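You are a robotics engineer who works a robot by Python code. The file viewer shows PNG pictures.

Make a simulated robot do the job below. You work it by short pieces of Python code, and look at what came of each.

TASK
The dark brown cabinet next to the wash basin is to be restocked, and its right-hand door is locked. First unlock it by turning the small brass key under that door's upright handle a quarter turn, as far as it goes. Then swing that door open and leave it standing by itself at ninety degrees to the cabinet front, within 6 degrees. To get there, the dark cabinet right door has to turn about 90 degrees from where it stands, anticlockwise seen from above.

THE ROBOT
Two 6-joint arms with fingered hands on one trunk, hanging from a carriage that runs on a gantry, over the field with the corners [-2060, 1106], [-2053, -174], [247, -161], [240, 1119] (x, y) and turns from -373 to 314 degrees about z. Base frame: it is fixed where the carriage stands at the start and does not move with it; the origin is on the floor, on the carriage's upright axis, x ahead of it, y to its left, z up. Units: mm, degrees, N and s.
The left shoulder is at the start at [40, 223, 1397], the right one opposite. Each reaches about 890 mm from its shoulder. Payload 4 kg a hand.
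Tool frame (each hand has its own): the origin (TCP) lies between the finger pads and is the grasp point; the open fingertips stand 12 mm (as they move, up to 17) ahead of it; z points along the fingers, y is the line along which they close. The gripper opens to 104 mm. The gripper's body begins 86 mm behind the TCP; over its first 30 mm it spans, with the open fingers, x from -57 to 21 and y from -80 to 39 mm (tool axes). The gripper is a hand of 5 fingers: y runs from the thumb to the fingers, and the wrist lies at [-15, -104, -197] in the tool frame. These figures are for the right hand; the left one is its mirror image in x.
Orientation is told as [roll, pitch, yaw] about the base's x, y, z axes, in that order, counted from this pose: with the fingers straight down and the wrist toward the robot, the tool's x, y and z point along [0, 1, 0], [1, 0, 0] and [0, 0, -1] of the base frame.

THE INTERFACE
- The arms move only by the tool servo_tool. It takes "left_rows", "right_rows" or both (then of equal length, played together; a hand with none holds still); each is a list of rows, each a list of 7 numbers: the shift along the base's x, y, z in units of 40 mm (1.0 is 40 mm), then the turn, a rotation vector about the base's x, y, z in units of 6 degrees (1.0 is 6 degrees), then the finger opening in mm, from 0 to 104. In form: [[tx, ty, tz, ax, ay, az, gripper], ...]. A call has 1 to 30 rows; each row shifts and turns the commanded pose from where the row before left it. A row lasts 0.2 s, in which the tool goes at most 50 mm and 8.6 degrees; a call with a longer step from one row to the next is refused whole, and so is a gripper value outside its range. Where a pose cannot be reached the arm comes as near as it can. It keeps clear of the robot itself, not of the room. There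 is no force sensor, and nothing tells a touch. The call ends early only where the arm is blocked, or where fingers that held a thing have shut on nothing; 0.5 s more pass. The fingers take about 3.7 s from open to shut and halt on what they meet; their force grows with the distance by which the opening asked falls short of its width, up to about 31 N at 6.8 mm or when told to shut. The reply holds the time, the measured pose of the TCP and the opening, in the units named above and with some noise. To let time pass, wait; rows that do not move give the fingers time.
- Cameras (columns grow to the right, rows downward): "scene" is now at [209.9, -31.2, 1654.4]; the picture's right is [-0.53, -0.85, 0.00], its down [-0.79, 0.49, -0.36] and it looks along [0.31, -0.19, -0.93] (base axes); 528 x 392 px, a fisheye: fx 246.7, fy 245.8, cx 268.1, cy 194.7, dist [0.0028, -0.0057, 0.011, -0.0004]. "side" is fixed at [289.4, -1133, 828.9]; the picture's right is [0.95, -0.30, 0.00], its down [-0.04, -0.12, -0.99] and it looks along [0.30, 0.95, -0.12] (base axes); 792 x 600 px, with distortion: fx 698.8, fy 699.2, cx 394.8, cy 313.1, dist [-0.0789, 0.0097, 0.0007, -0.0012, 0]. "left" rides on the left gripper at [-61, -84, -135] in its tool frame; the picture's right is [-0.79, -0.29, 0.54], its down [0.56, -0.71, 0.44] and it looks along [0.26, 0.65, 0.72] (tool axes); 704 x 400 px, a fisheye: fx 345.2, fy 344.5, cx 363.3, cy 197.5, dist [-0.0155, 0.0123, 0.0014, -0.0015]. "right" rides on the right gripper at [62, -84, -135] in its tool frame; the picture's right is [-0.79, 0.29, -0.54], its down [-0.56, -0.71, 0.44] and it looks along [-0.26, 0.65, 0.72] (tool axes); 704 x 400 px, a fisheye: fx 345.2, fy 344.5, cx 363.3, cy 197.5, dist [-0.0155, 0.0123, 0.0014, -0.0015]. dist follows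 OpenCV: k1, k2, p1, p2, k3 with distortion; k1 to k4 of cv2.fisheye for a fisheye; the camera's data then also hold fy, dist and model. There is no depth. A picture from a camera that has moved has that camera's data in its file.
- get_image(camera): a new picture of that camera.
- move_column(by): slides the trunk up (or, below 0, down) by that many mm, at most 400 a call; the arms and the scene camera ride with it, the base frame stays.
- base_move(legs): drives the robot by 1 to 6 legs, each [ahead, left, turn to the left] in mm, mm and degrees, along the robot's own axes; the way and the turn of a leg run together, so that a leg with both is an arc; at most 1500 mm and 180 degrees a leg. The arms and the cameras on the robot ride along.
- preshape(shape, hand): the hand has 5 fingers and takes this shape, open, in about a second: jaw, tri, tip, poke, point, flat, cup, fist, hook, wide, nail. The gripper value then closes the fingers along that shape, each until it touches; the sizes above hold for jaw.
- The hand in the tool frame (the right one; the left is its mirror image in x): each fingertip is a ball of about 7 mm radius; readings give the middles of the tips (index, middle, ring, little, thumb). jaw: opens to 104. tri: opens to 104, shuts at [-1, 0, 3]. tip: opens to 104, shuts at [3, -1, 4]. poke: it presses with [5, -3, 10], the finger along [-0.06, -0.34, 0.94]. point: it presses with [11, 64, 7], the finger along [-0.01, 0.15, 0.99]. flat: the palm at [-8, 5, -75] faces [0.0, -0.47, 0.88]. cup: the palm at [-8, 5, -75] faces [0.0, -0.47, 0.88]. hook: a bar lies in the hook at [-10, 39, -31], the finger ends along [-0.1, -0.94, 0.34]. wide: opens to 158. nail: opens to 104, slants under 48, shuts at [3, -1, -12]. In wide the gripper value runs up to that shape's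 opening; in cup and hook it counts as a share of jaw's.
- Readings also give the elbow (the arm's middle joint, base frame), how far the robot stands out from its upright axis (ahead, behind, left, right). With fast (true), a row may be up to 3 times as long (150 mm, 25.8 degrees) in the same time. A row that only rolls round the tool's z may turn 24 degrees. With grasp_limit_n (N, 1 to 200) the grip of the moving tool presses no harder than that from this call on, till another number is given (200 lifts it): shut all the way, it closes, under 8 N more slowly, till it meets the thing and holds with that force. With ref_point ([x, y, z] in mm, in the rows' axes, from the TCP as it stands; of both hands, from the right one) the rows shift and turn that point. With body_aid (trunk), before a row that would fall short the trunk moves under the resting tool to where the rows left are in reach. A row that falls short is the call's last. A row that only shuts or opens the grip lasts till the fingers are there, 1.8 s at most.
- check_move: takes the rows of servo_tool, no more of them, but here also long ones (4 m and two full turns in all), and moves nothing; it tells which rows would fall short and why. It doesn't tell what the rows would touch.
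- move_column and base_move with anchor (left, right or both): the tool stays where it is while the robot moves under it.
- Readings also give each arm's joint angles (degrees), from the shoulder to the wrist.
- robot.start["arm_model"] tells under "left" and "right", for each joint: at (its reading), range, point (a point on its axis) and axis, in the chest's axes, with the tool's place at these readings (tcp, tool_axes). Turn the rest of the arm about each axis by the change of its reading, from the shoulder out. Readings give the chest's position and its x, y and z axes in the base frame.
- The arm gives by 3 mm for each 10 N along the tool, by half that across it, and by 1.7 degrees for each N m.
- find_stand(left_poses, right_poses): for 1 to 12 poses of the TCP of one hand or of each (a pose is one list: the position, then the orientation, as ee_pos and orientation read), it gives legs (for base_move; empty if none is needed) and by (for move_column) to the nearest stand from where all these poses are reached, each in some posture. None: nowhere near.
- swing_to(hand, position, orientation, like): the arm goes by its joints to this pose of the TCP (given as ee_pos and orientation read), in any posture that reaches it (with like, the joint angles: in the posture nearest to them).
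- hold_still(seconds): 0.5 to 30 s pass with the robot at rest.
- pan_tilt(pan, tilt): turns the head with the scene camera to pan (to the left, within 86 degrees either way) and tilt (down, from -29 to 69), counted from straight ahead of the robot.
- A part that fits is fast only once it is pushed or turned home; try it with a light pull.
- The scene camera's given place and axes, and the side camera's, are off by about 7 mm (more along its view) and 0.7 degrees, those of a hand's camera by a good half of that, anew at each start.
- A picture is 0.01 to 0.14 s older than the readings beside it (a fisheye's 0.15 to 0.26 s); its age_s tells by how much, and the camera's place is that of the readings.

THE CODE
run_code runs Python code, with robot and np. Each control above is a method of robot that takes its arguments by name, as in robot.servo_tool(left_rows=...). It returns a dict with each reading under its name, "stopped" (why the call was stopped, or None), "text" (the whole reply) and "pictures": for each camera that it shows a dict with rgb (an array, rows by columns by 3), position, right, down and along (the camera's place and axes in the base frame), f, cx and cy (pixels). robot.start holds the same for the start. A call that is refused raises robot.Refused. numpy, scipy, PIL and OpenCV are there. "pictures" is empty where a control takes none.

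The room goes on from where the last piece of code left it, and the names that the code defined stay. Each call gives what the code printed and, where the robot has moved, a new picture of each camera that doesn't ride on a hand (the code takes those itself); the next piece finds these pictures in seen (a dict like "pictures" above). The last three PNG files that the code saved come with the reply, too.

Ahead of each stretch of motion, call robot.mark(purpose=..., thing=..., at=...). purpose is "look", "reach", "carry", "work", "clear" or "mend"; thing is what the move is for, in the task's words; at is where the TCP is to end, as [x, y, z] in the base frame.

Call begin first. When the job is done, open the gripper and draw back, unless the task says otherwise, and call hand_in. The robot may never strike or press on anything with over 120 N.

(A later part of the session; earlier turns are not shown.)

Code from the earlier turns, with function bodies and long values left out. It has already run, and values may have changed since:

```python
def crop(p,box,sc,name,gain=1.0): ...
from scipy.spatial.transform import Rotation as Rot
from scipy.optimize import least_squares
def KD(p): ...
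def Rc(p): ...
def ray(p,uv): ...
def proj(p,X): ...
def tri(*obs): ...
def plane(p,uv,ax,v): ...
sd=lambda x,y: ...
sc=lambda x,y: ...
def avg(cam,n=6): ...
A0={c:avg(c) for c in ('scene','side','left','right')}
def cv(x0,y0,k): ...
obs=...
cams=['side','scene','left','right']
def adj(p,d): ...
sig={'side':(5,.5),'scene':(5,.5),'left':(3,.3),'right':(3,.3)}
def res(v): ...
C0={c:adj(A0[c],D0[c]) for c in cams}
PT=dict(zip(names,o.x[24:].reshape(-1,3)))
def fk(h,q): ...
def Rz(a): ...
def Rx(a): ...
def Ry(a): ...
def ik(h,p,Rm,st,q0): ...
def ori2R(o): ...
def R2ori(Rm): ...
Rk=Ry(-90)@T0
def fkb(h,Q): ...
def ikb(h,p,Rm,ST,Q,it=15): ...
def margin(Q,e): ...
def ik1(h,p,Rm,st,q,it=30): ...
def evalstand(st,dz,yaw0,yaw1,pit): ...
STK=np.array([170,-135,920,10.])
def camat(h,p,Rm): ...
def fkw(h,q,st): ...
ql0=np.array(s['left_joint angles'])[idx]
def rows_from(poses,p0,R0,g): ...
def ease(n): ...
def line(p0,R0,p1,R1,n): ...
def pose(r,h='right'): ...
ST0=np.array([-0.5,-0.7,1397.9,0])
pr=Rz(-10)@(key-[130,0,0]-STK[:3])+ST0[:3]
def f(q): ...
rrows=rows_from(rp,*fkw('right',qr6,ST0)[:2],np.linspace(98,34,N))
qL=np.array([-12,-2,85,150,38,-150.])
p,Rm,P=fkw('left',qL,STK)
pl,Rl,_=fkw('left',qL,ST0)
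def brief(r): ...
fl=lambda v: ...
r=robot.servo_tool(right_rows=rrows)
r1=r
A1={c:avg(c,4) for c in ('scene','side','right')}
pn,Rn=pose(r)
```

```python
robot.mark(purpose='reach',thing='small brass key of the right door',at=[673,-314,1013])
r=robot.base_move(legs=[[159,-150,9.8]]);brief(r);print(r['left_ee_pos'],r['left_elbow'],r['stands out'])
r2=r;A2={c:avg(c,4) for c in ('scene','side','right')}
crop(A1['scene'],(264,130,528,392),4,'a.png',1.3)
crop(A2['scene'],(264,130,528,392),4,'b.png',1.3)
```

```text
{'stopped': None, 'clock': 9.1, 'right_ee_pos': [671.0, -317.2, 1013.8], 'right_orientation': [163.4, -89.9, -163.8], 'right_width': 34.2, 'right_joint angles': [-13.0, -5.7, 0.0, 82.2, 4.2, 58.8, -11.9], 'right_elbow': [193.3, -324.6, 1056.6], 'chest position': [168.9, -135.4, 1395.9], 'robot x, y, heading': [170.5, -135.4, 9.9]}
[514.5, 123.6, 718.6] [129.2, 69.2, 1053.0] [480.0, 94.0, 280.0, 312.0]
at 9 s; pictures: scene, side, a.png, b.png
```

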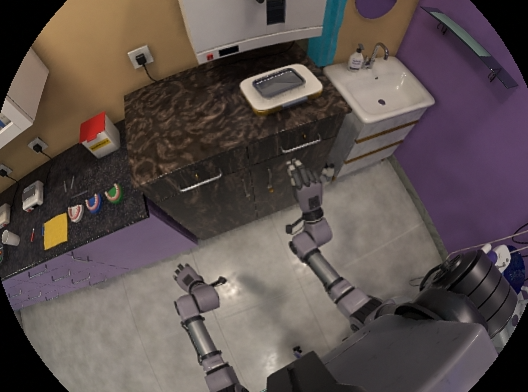

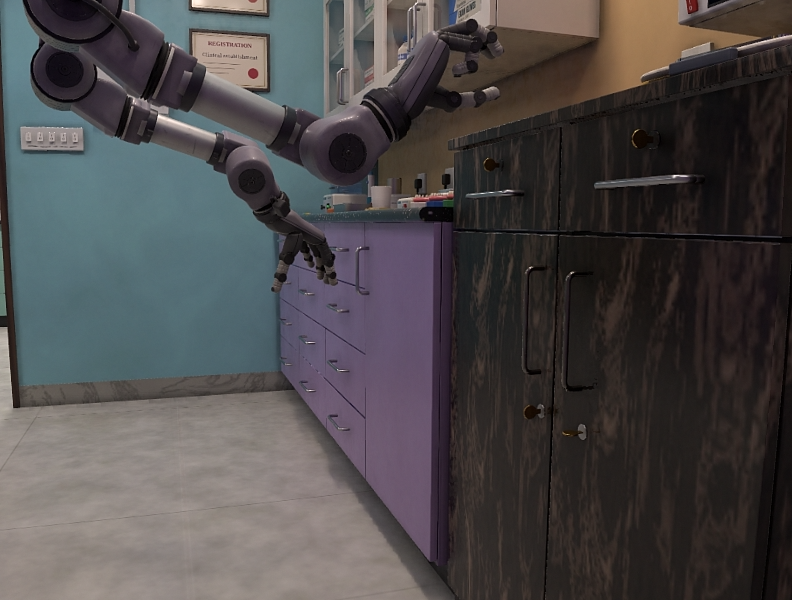

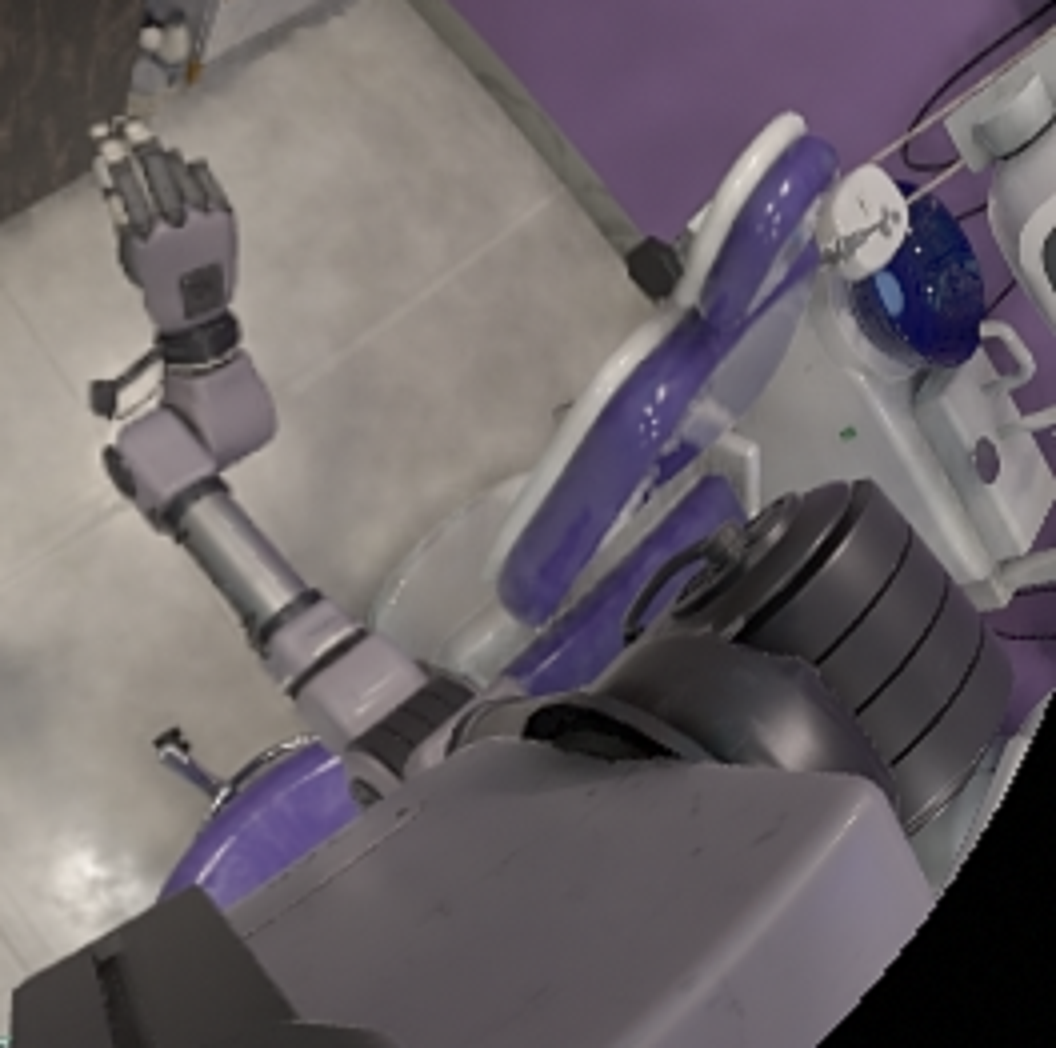

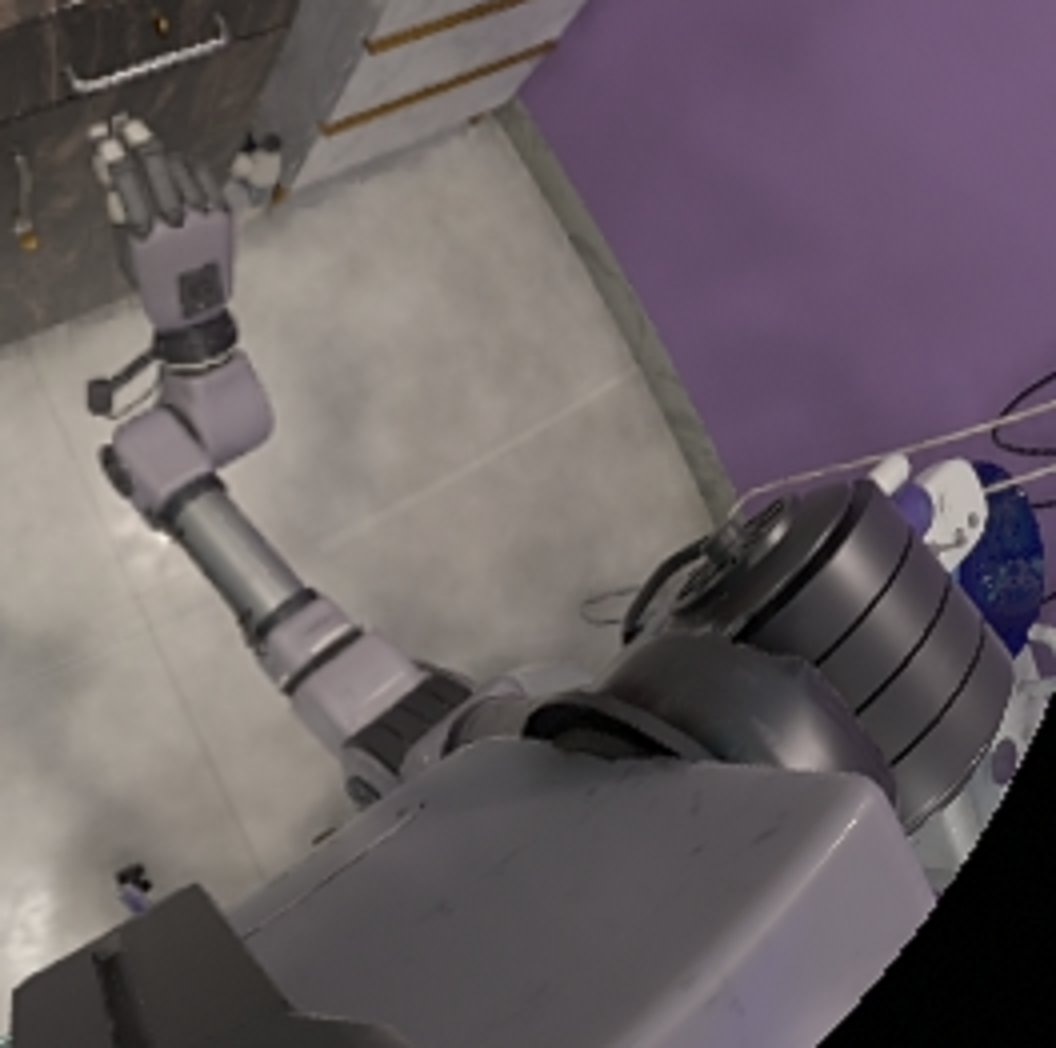

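```python
def fixscene(p):
    q=dict(p);M0=Rc(A0['scene']);dR=M0.T@Rc(C0['scene']);dp=M0.T@(C0['scene']['position']-A0['scene']['position'])
    M=Rc(p);q['position']=p['position']+M@dp;q['right'],q['down'],q['along']=(M@dR).T;return q
S1=fixscene(A1['scene']);S2=fixscene(A2['scene']);c4=cv(264,130,4)
print(S2['position'])
for n,a,b in[('head tip',(792,122),(895,463)),('purple top',(815,145),(912,490)),('white thing',(893,215),(972,519)),('bowl top',(905,183),(985,464)),('stool foot',(172,742),(133,878)),('cable',(905,150),(993,435))]:
    print(n,*tri((S1,c4(*a)),(S2,c4(*b))))
for uv in[(792,122),(730,185),(685,295),(610,370),(540,480),(497,580),(655,265)]:
    print(uv,[plane(S1,c4(*uv),2,z) for z in(700,900,1100,1200)])
crop(A1['scene'],(400,130,528,230),10,'a.png',1.3)
crop(A2['scene'],(400,210,528,310),10,'b.png',1.3)
```

```text
[ 381.4 -131.3 1656.5]
head tip [ 156.1 -836.  1042.5] [0.9, 0.9]
purple top [ 124.8 -845.2 1041.3] [0.8, 0.8]
white thing [  -39.1 -1145.4   855.7] [2.5, 2.5]
bowl top [  -58.  -1373.5   741.2] [1.0, 1.0]
stool foot [ -95.7 -140.3   -8.8] [0.4, 0.4]
cable [  -12.8 -1348.1   792.9] [1.3, 1.3]
(792, 122) [array([  126.7, -1282.5,   700. ]), array([  144.1, -1021. ,   900. ]), array([ 161.5, -759.4, 1100. ]), array([ 170.2, -628.7, 1200. ])]
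(730, 185) [array([  125.7, -1081.6,   700. ]), array([ 143.3, -862.1,  900. ]), array([ 160.9, -642.6, 1100. ]), array([ 169.7, -532.8, 1200. ])]
(685, 295) [array([  63.8, -892.3,  700. ]), array([  94.3, -712.3,  900. ]), array([ 124.8, -532.4, 1100. ]), array([ 140.1, -442.4, 1200. ])]
(610, 370) [array([  60.7, -728.5,  700. ]), array([  91.9, -582.8,  900. ]), array([ 123. , -437.1, 1100. ]), array([ 138.6, -364.3, 1200. ])]
(540, 480) [array([  20.3, -568.6,  700. ]), array([  60. , -456.3,  900. ]), array([  99.6, -344.1, 1100. ]), array([ 119.4, -287.9, 1200. ])]
(497, 580) [array([ -32.8, -460.7,  700. ]), array([  17.9, -371. ,  900. ]), array([  68.7, -281.3, 1100. ]), array([  94. , -236.4, 1200. ])]
(655, 265) [array([ 117.5, -880. ,  700. ]), array([ 136.8, -702.6,  900. ]), array([ 156.1, -525.3, 1100. ]), array([ 165.7, -436.6, 1200. ])]
at 9 s; pictures: a.png, b.png
```

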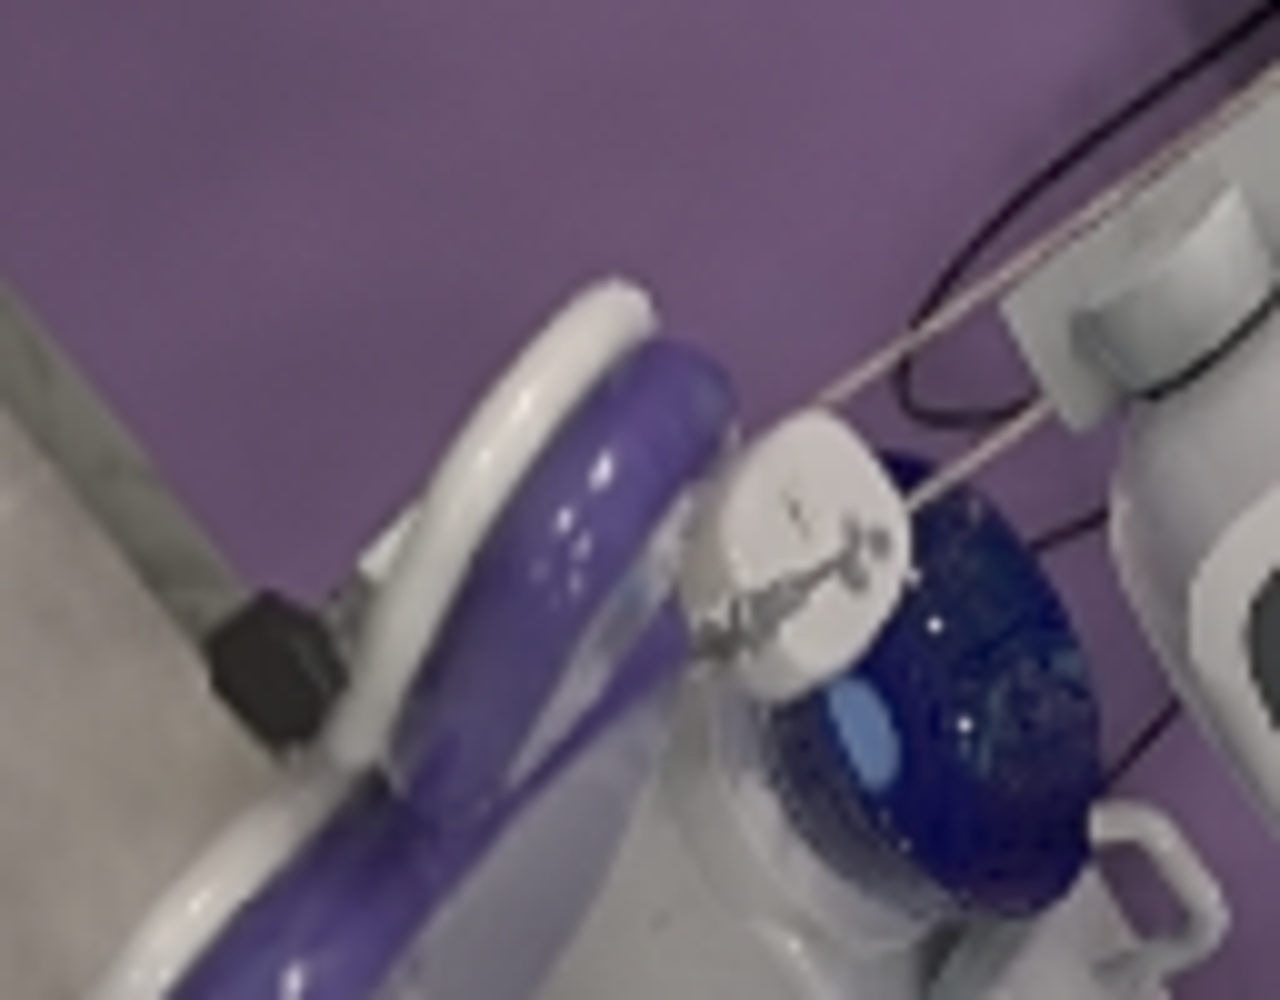

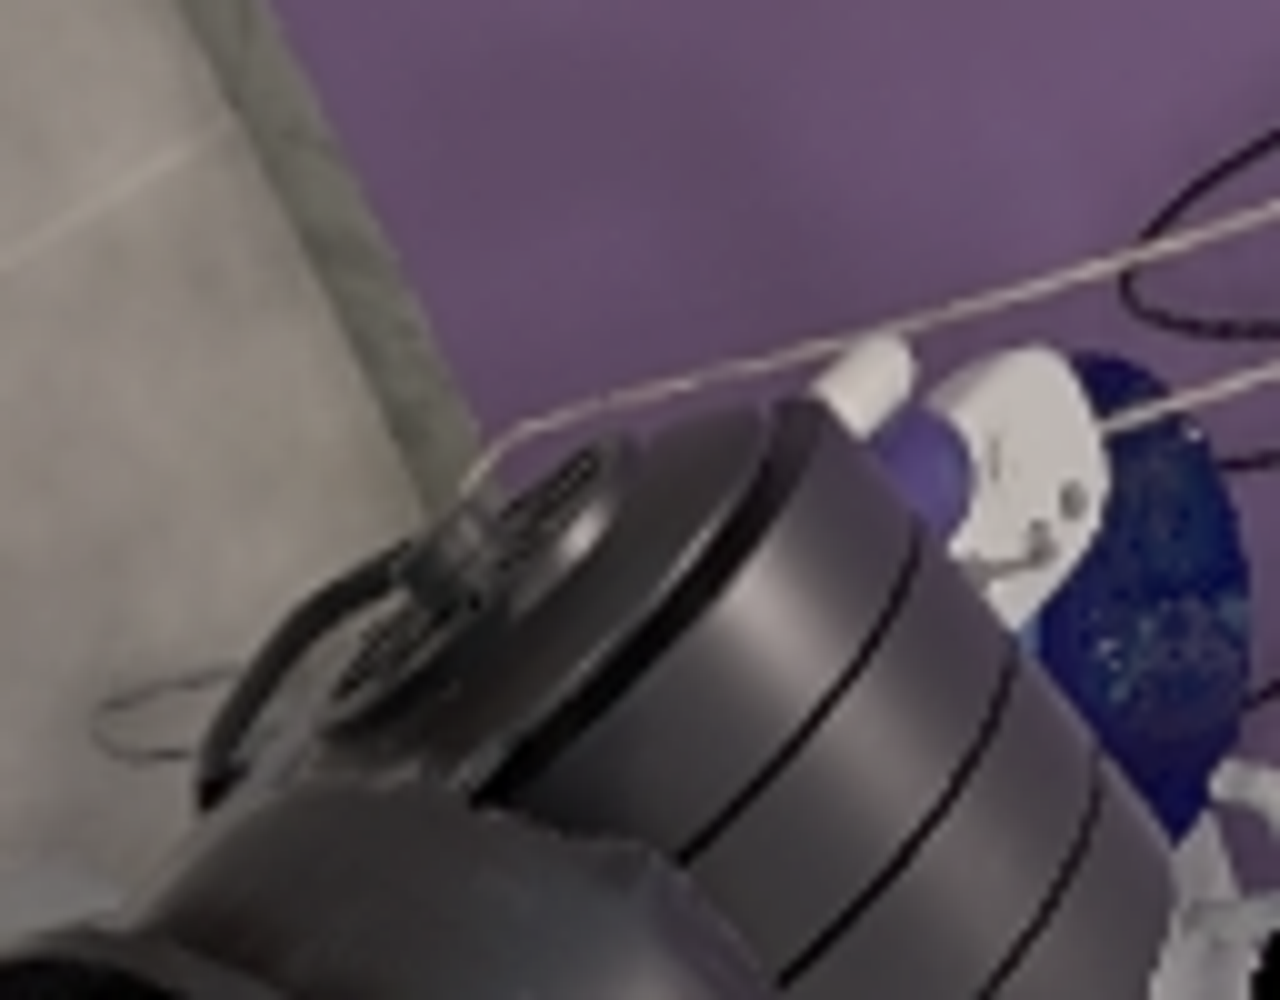

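```python
robot.mark(purpose='reach',thing='small brass key of the right door',at=[671,-317,536])
r3=robot.move_column(by=-320);brief(r3)
assert not r3['stopped']
A3={c:avg(c,5) for c in ('scene','side','right')}
r=r4=robot.move_column(by=float(536-r3['right_ee_pos'][2]));brief(r4)
A4={c:avg(c,5) for c in ('scene','side','right')}
crop(A3['right'],(0,0,704,400),2,'a.png',1.6)
crop(A4['right'],(0,0,704,400),2,'b.png',1.6)
for A in(A3,A4): print(proj(A['right'],[PT[n] for n in('rkey','rrose','lkey','rh_topbend','rh_botbend')]))
```

```text
{'stopped': None, 'clock': 13.6, 'right_ee_pos': [671.0, -316.1, 692.5], 'right_orientation': [150.5, -89.9, -150.9], 'right_width': 34.2, 'right_joint angles': [-13.1, -5.8, 0.0, 82.4, 4.2, 58.6, -11.9], 'right_elbow': [193.6, -324.1, 736.5], 'chest position': [169.8, -135.6, 1077.9], 'robot x, y, heading': [171.0, -135.7, 9.9]}
{'stopped': None, 'clock': 16.0, 'right_ee_pos': [672.0, -316.0, 537.0], 'right_orientation': [151.5, -89.8, -151.9], 'right_width': 34.2, 'right_joint angles': [-13.0, -5.7, 0.0, 82.3, 4.2, 58.6, -11.9], 'right_elbow': [191.2, -320.3, 583.6], 'chest position': [169.5, -134.9, 921.4], 'robot x, y, heading': [170.9, -135.7, 9.9]}
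[[189.6 485.6]
 [187.1 478.2]
 [ 43.8 404. ]
 [289.3 242.4]
 [211.2 409.1]]
[[267.3 310.3]
 [260.7 313.7]
 [146.5 231.1]
 [345.6 136.5]
 [290.9 242. ]]
at 16 s; pictures: scene, side, a.png, b.png
```

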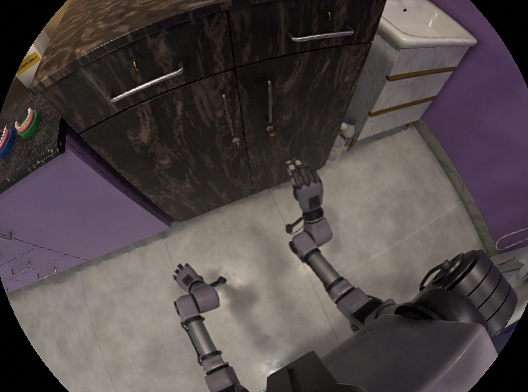

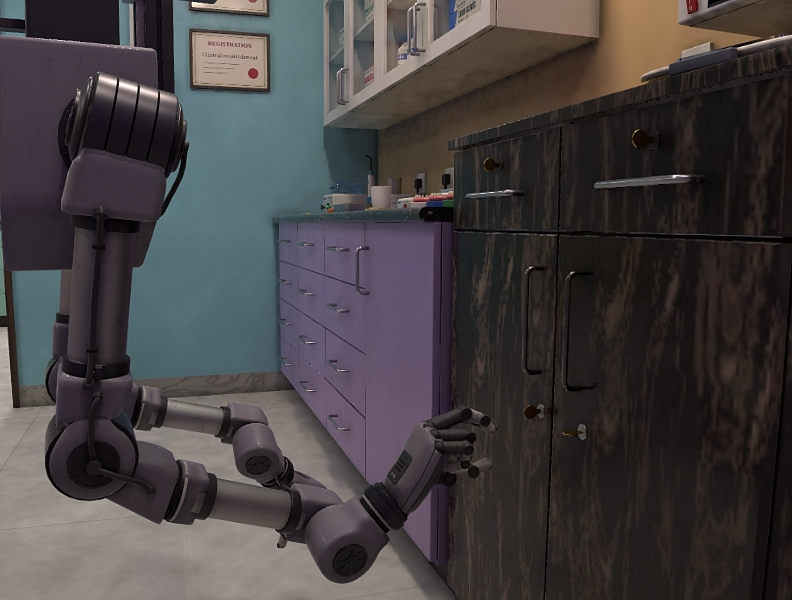

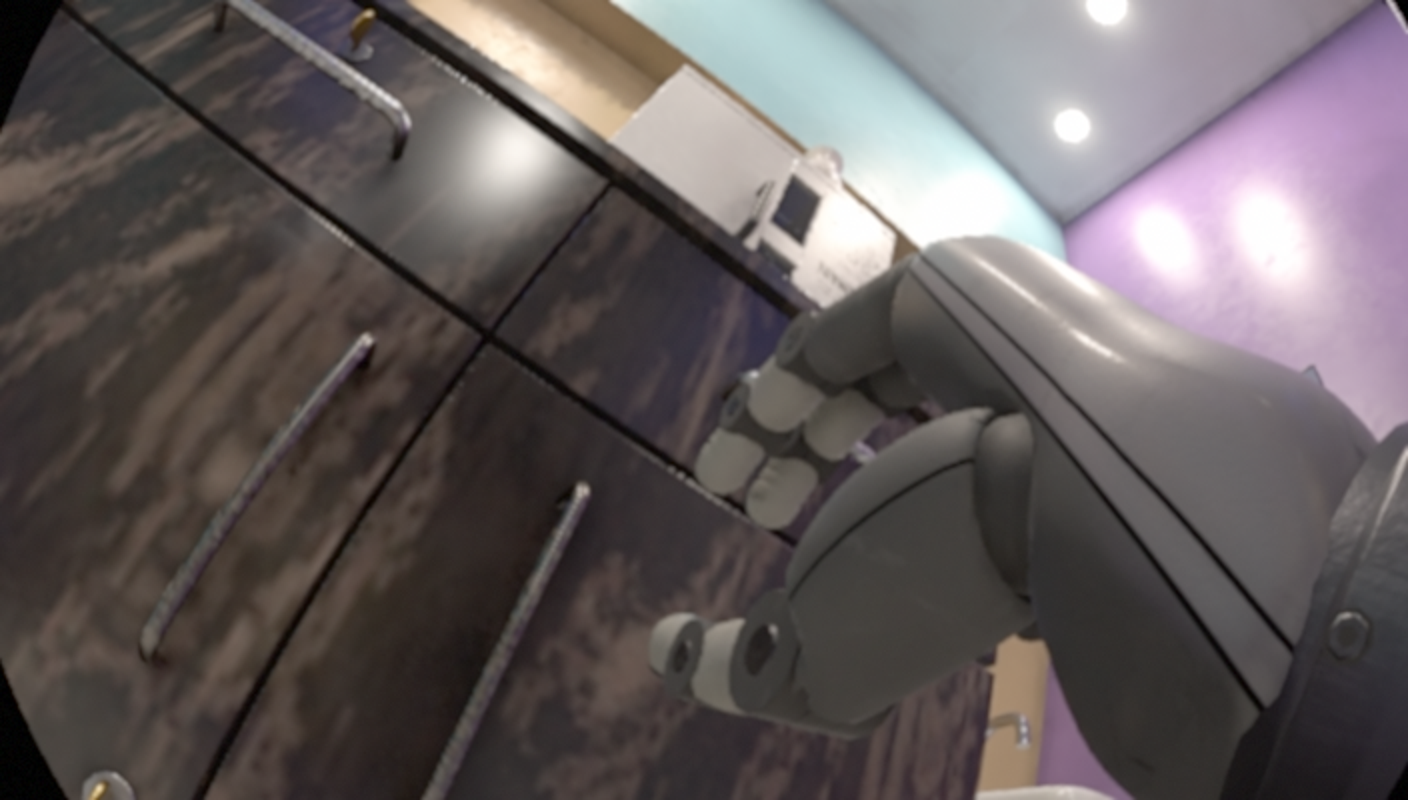

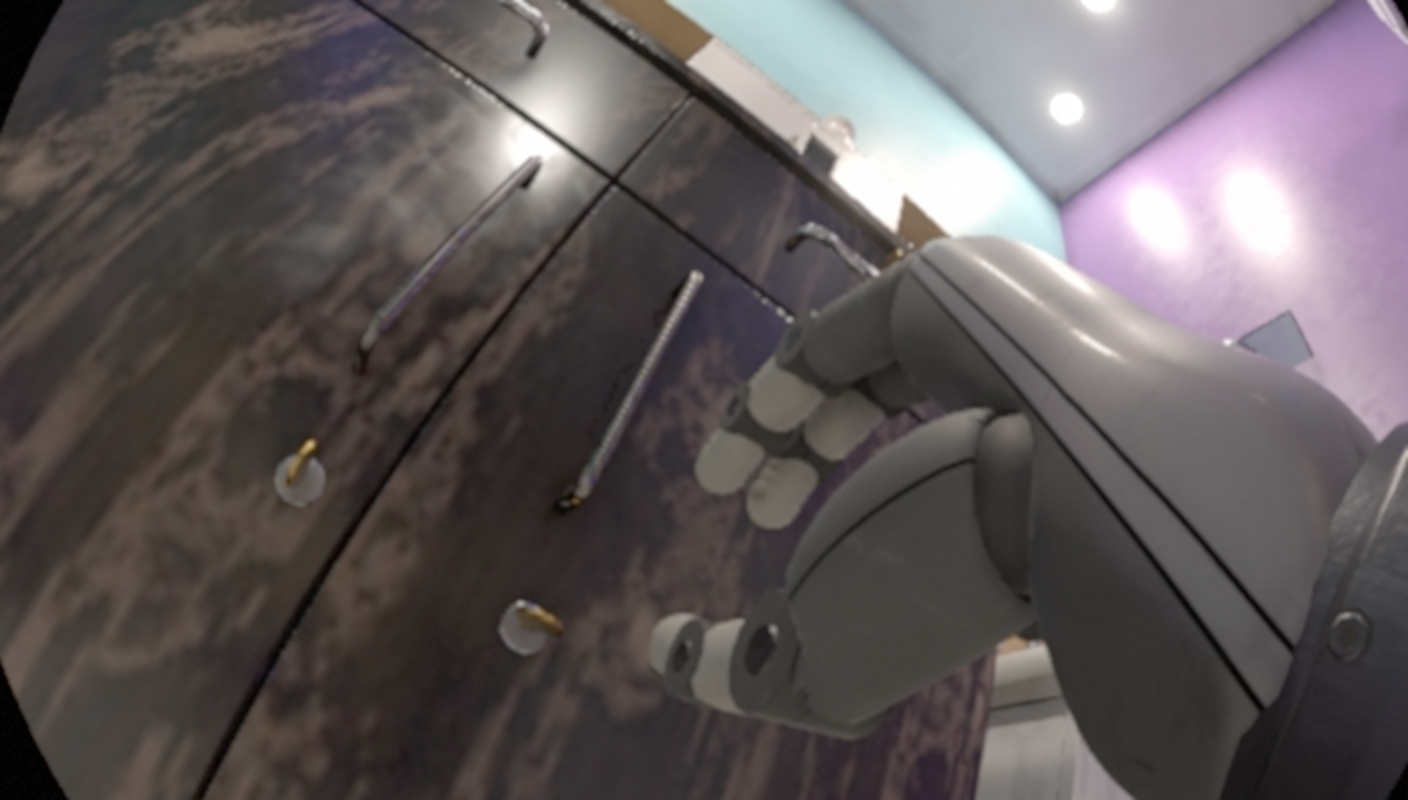

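```python
crop(A4['right'],(120,200,410,360),5,'a.png',1.7)
crop(A4['scene'],(200,0,400,210),6,'b.png',1.7)
crop(A4['side'],(440,370,610,490),8,'c.png',1.7)
```

```text
at 16 s; pictures: a.png, b.png, c.png
```

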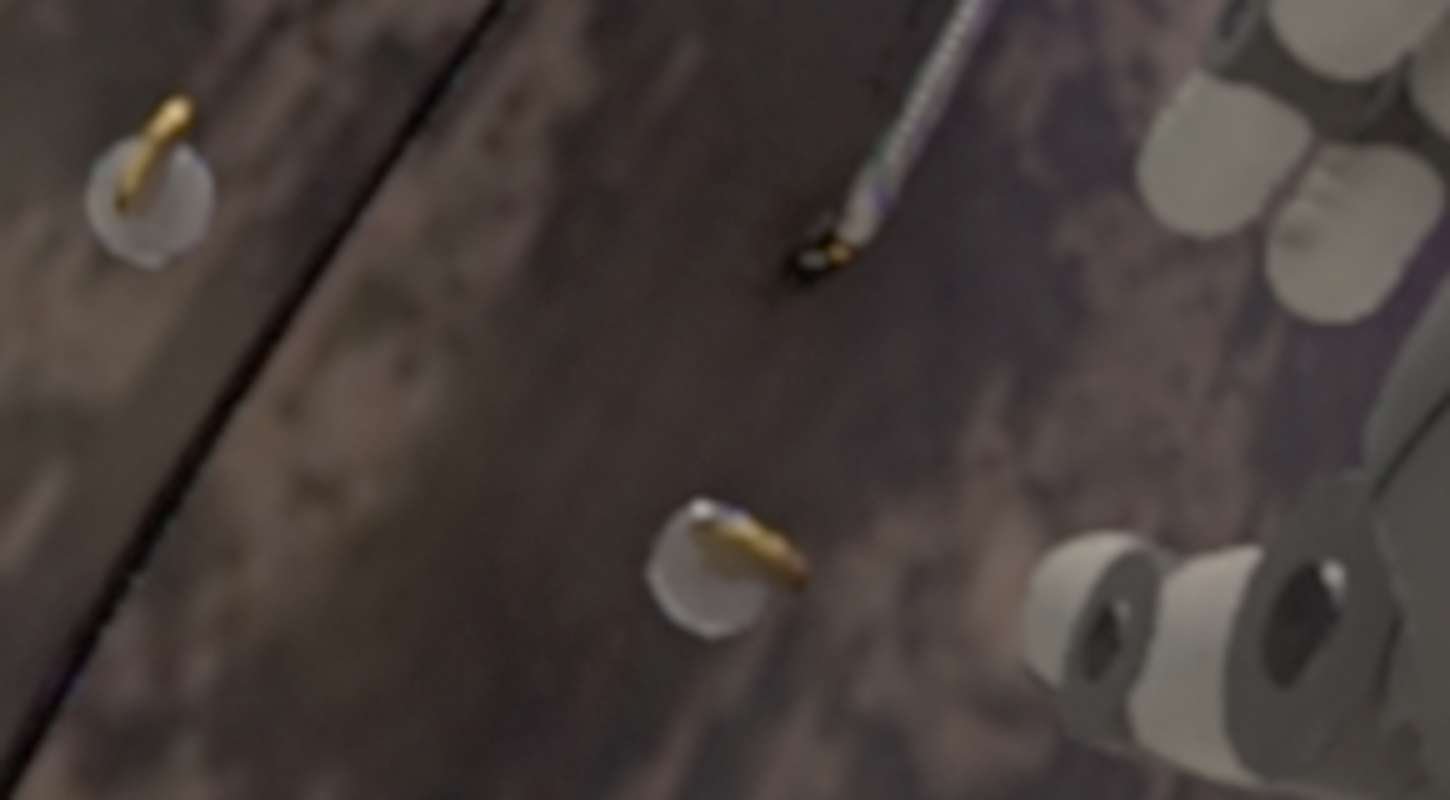

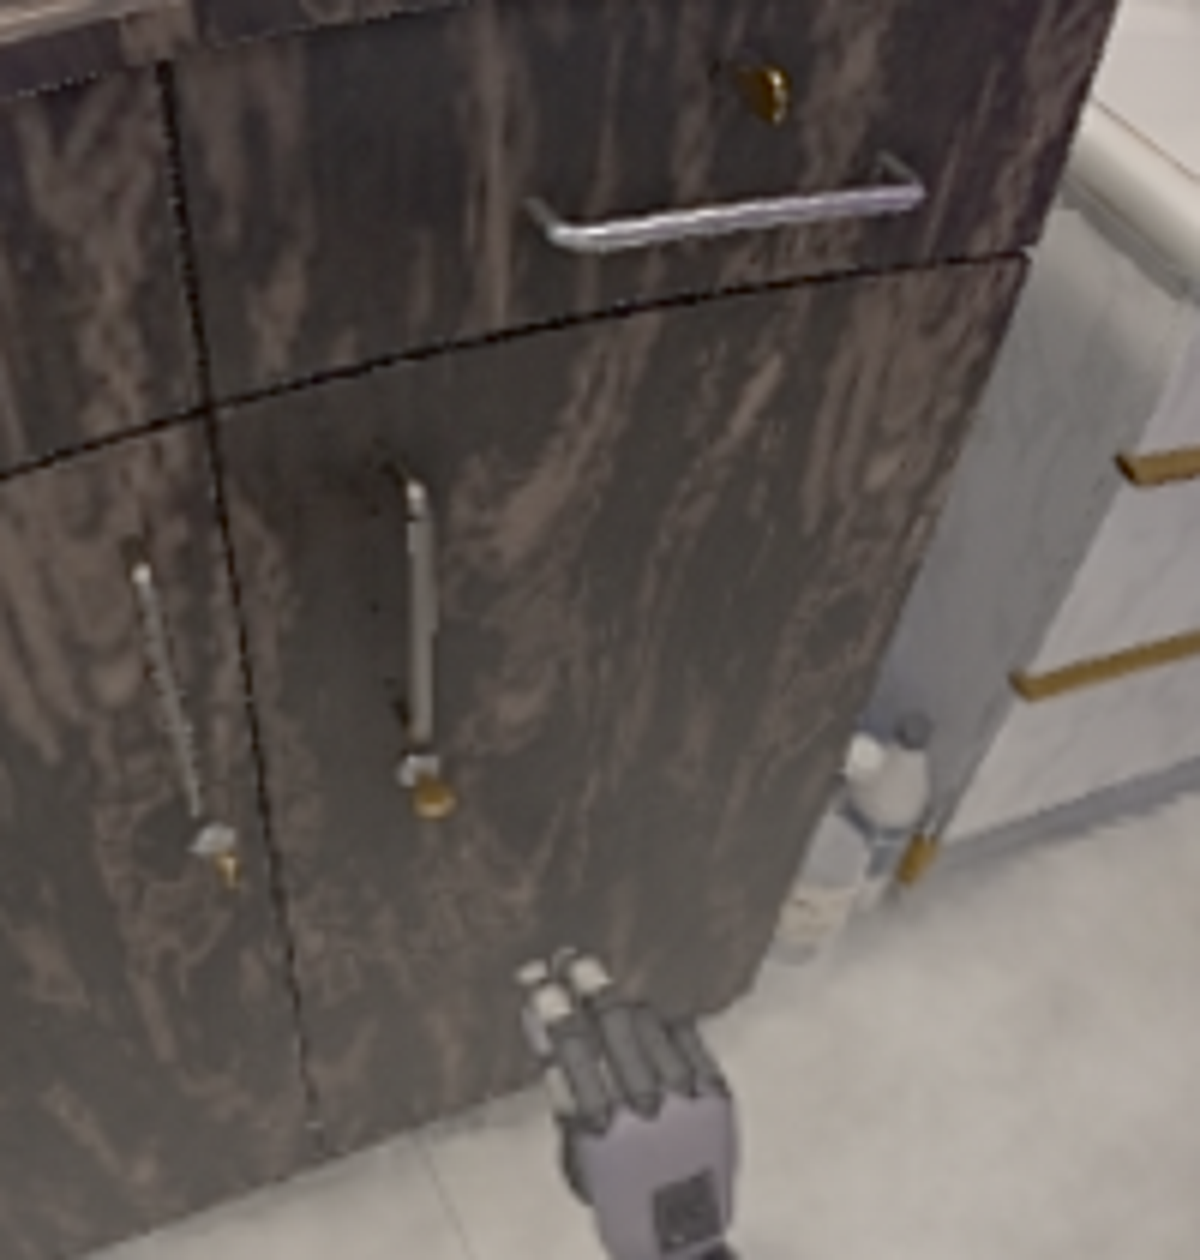

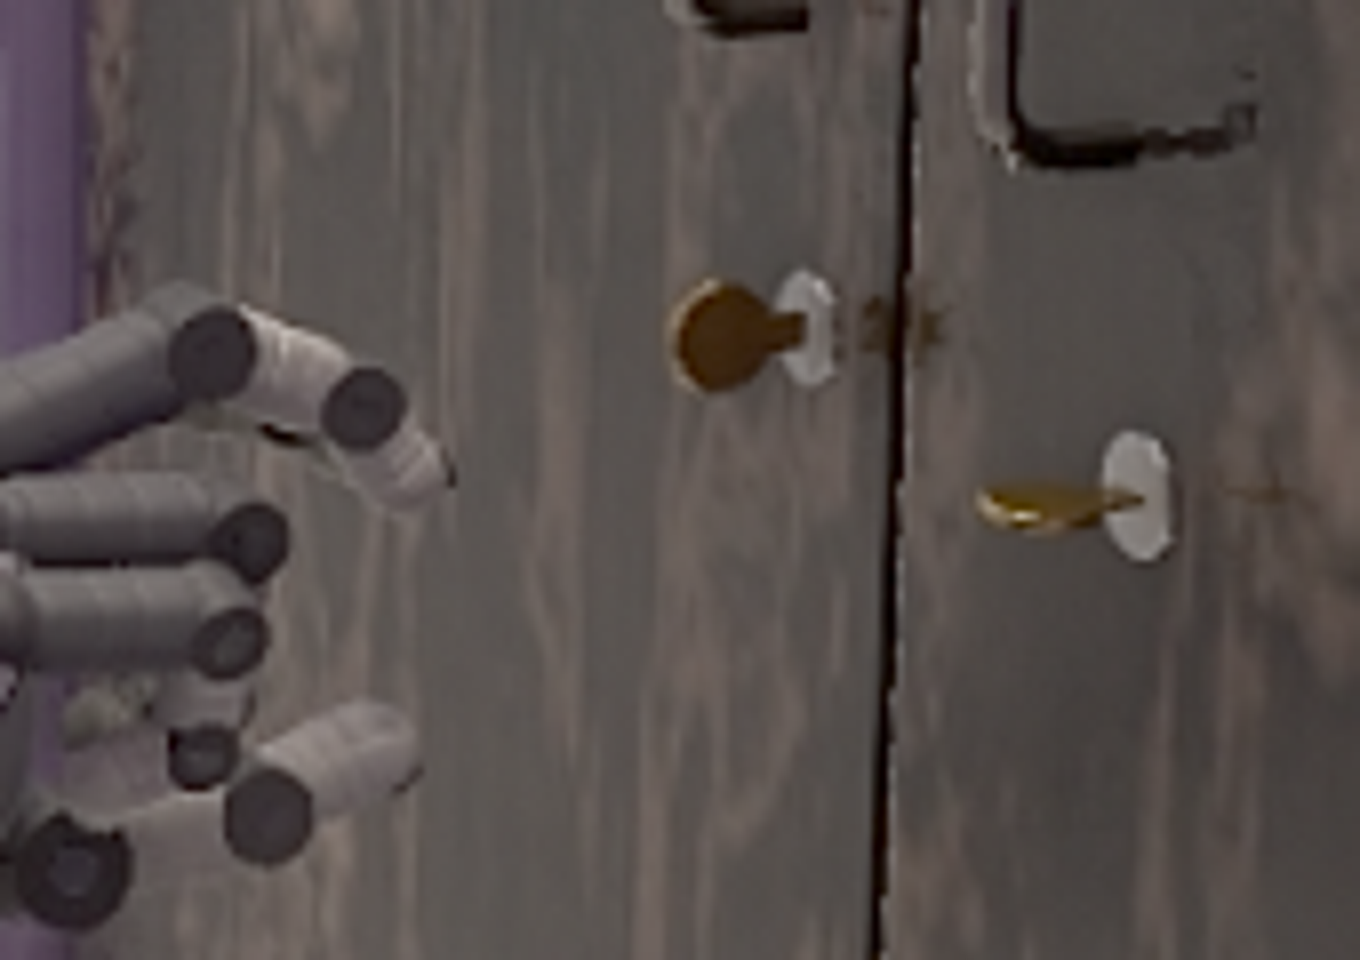

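```python
V={c+'0':A0[c] for c in cams};V.update(right3=A3['right'],right4=A4['right'],scene4=A4['scene'])
OB={n:[(c+'0',uv) for c,uv in obs[n]] for n in obs if n not in('rh_topbase','lh_topbase','gapbot','drR')}
Ra=cv(120,200,5);Sb=cv(200,0,6);Sc=cv(440,370,8);H2=cv(0,0,2)
OB['rkey']=[('side0',Sc(1037,507))]+OB['rkey'][1:]+[('right4',Ra(750,552)),('scene4',Sb(435,798))]
OB['lkey']=[('side0',Sc(720,336))]+OB['lkey'][1:]+[('right4',Ra(155,152)),('scene4',Sb(226,868))]
OB['rrose']=[('side0',Sc(1137,496))]+OB['rrose'][1:]+[('right4',Ra(709,568)),('scene4',Sb(421,770))]
OB['lrose']=[('side0',Sc(806,327))]+OB['lrose'][1:]+[('right4',Ra(151,200)),('scene4',Sb(213,841))]
OB['cross']+=[('right4',H2(614,180)),('right3',H2(488,336)),('scene4',Sb(209,409))]
OB['door_tr']+=[('scene4',Sb(1030,253))]
OB['rh_botbase']+=[('right4',Ra(808,264))]
OB['rh_botbend']+=[('right4',Ra(857,228)),('scene4',Sb(422,735))]
OB['rh_topbend']+=[('right4',H2(696,277)),('right3',H2(581,491)),('scene4',Sb(416,493))]
OB['door_br']+=[('scene4',Sb(752,988))]
def tips(r): p,Rm=pose(r);return p+np.array(r['right_fingertips'])@Rm.T
KN=[('side0',tips(r1)[4],cv(230,0,8)(725,718)),('side0',tips(r4)[4],Sc(378,742)),('side0',tips(r4)[1],Sc(408,473)),('right4',tips(r4)[0],Ra(1205,171)),('right4',tips(r4)[1],Ra(1331,259)),('right4',tips(r4)[4],Ra(1108,614))]
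vn=list(V)
def adjc(p,d,e=np.zeros(6)):
    q=dict(p);M=Rc(p);q['position']=p['position']+M@d[:3]+e[:3]
    q['right'],q['down'],q['along']=(M@Rot.from_rotvec(np.radians(d[3:]+e[3:])).as_matrix()).T;return q
nm=list(OB)
def unpack(v):
    D={c:v[6*i:6*i+6] for i,c in enumerate(cams)};E={w:v[24+6*i:30+6*i] for i,w in enumerate(vn)}
    return D,E,dict(zip(nm,v[24+6*len(vn):].reshape(-1,3)))
def res(v):
    D,E,X=unpack(v);r=[]
    for c in cams:r+=list(D[c][:3]/sig[c][0])+list(D[c][3:]/sig[c][1])
    for w in vn:r+=list(E[w][:3]/.7)+list(E[w][3:]/.08)
    cs={w:adjc(V[w],D[w[:-1]],E[w]) for w in vn}
    for n in nm:
        for w,uv in OB[n]: r+=list((proj(cs[w],X[n])[0]-uv)/(.4 if n in('rkey','lkey','rrose','lrose','cross') else 1))
    for w,x,uv in KN:r+=list((proj(cs[w],x)[0]-uv)/(.7 if w=='side0' else 1.5))
    return np.array(r)
o=least_squares(res,np.r_[np.zeros(24+6*len(vn)),np.ravel([PT[n] for n in nm])],loss='soft_l1')
DC,E,PX=unpack(o.x);print(o.cost,o.fun[-12:])
for c in cams:print(c,[round(x,2) for x in DC[c]])
for n in nm:print(n,PX[n])
def fix(p,c):return adjc(p,DC[c])
SD=fix(A0['side'],'side')
for uv in[sd(430,450),sd(413,450),sd(446,450),sd(440,230),sd(423,700)]:print('bar',plane(SD,uv,1,PX['rh_topbend'][1]))
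for uv in[Sc(670,336),Sc(720,277),Sc(720,394)]:print('lkey',plane(SD,uv,1,PX['lkey'][1]))
```

```text
23.637050756881173 [ 0.   0.3 -0.5 -0.2  0.2 -0.1  0.  -0.4 -0.3 -0.   0.2  0.2]
side [np.float64(0.73), np.float64(1.6), np.float64(7.51), np.float64(-0.33), np.float64(0.04), np.float64(-0.34)]
scene [np.float64(-1.75), np.float64(2.92), np.float64(6.15), np.float64(0.3), np.float64(-0.2), np.float64(-0.21)]
left [np.float64(-0.85), np.float64(-2.15), np.float64(-2.26), np.float64(0.12), np.float64(-0.22), np.float64(0.2)]
right [np.float64(-0.95), np.float64(-7.32), np.float64(0.57), np.float64(-0.21), np.float64(-0.17), np.float64(-0.31)]
rkey [ 803.3 -311.3  539.5]
lkey [ 802.2 -196.5  540. ]
rrose [ 822.8 -310.9  539.1]
lrose [ 821.9 -196.4  539. ]
cross [ 824.4 -226.5  812.6]
rh_botbase [ 824.7 -301.8  600.4]
lh_botbase [ 823.8 -186.6  598.7]
rh_topbend [ 801.8 -301.6  757.7]
rh_botbend [ 800.7 -302.5  601.1]
door_tr [ 831.3 -620.7  813.6]
door_br [ 827.1 -618.7   68.3]
bar [ 796.1 -301.6  682.8]
bar [ 790.8 -301.6  683. ]
bar [ 801.2 -301.6  682.6]
bar [ 796.7 -301.6  743. ]
bar [ 797.1 -301.6  613.1]
lkey [ 791.9 -196.5  540.4]
lkey [ 802.3 -196.5  551.2]
lkey [ 803.2 -196.5  528. ]
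at 16 s; pictures: none, as the robot has not moved
```

```python
key=np.array([803.3,-311.3,539.2])
tgt=np.array([799.5,-310.8,539.0])
robot.mark(purpose='reach',thing='small brass key of the right door',at=fl(tgt))
pn,Rn=pose(r)
r=r5=robot.servo_tool(right_rows=rows_from(line(pn,Rn,tgt,Rk,8),pn,Rn,[30,26,22,22,22,22,22,22]));brief(r)
A5={c:avg(c,5) for c in ('side','right')}
print(tips(r))
RC=fix(A5['right'],'right')
print(proj(RC,[PX['rkey'],PX['rrose'],PX['lrose']]),proj(RC,tips(r)),proj(SD,tips(r)))
crop(A5['right'],(260,200,440,360),7,'a.png',1.7)
crop(A5['side'],(500,370,610,490),9,'c.png',1.7)
```

```text
{'stopped': None, 'clock': 18.2, 'right_ee_pos': [799.4, -311.2, 538.1], 'right_orientation': [152.7, -89.9, -153.1], 'right_width': 21.1, 'right_joint angles': [8.4, -2.8, 0.0, 60.3, 7.8, 59.4, -12.5], 'right_elbow': [321.4, -319.5, 584.6], 'chest position': [169.3, -134.9, 921.3], 'robot x, y, heading': [170.9, -135.7, 9.9]}
[[ 804.1 -304.2  557.5]
 [ 803.1 -321.1  555.9]
 [ 745.  -337.4  530.8]
 [ 736.7 -352.6  528.2]
 [ 801.9 -310.8  518.7]]
[[362.1 278.5]
 [341.8 287.3]
 [163.7 166.6]] [[360.8 243.9]
 [385.6 261.8]
 [485.2 288.5]
 [521.6 303.8]
 [349.7 313.4]] [[568.  418.8]
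 [573.8 423.3]
 [541.4 448.7]
 [541.4 454.8]
 [567.9 447.3]]
at 18 s; pictures: scene, side, a.png, c.png
```

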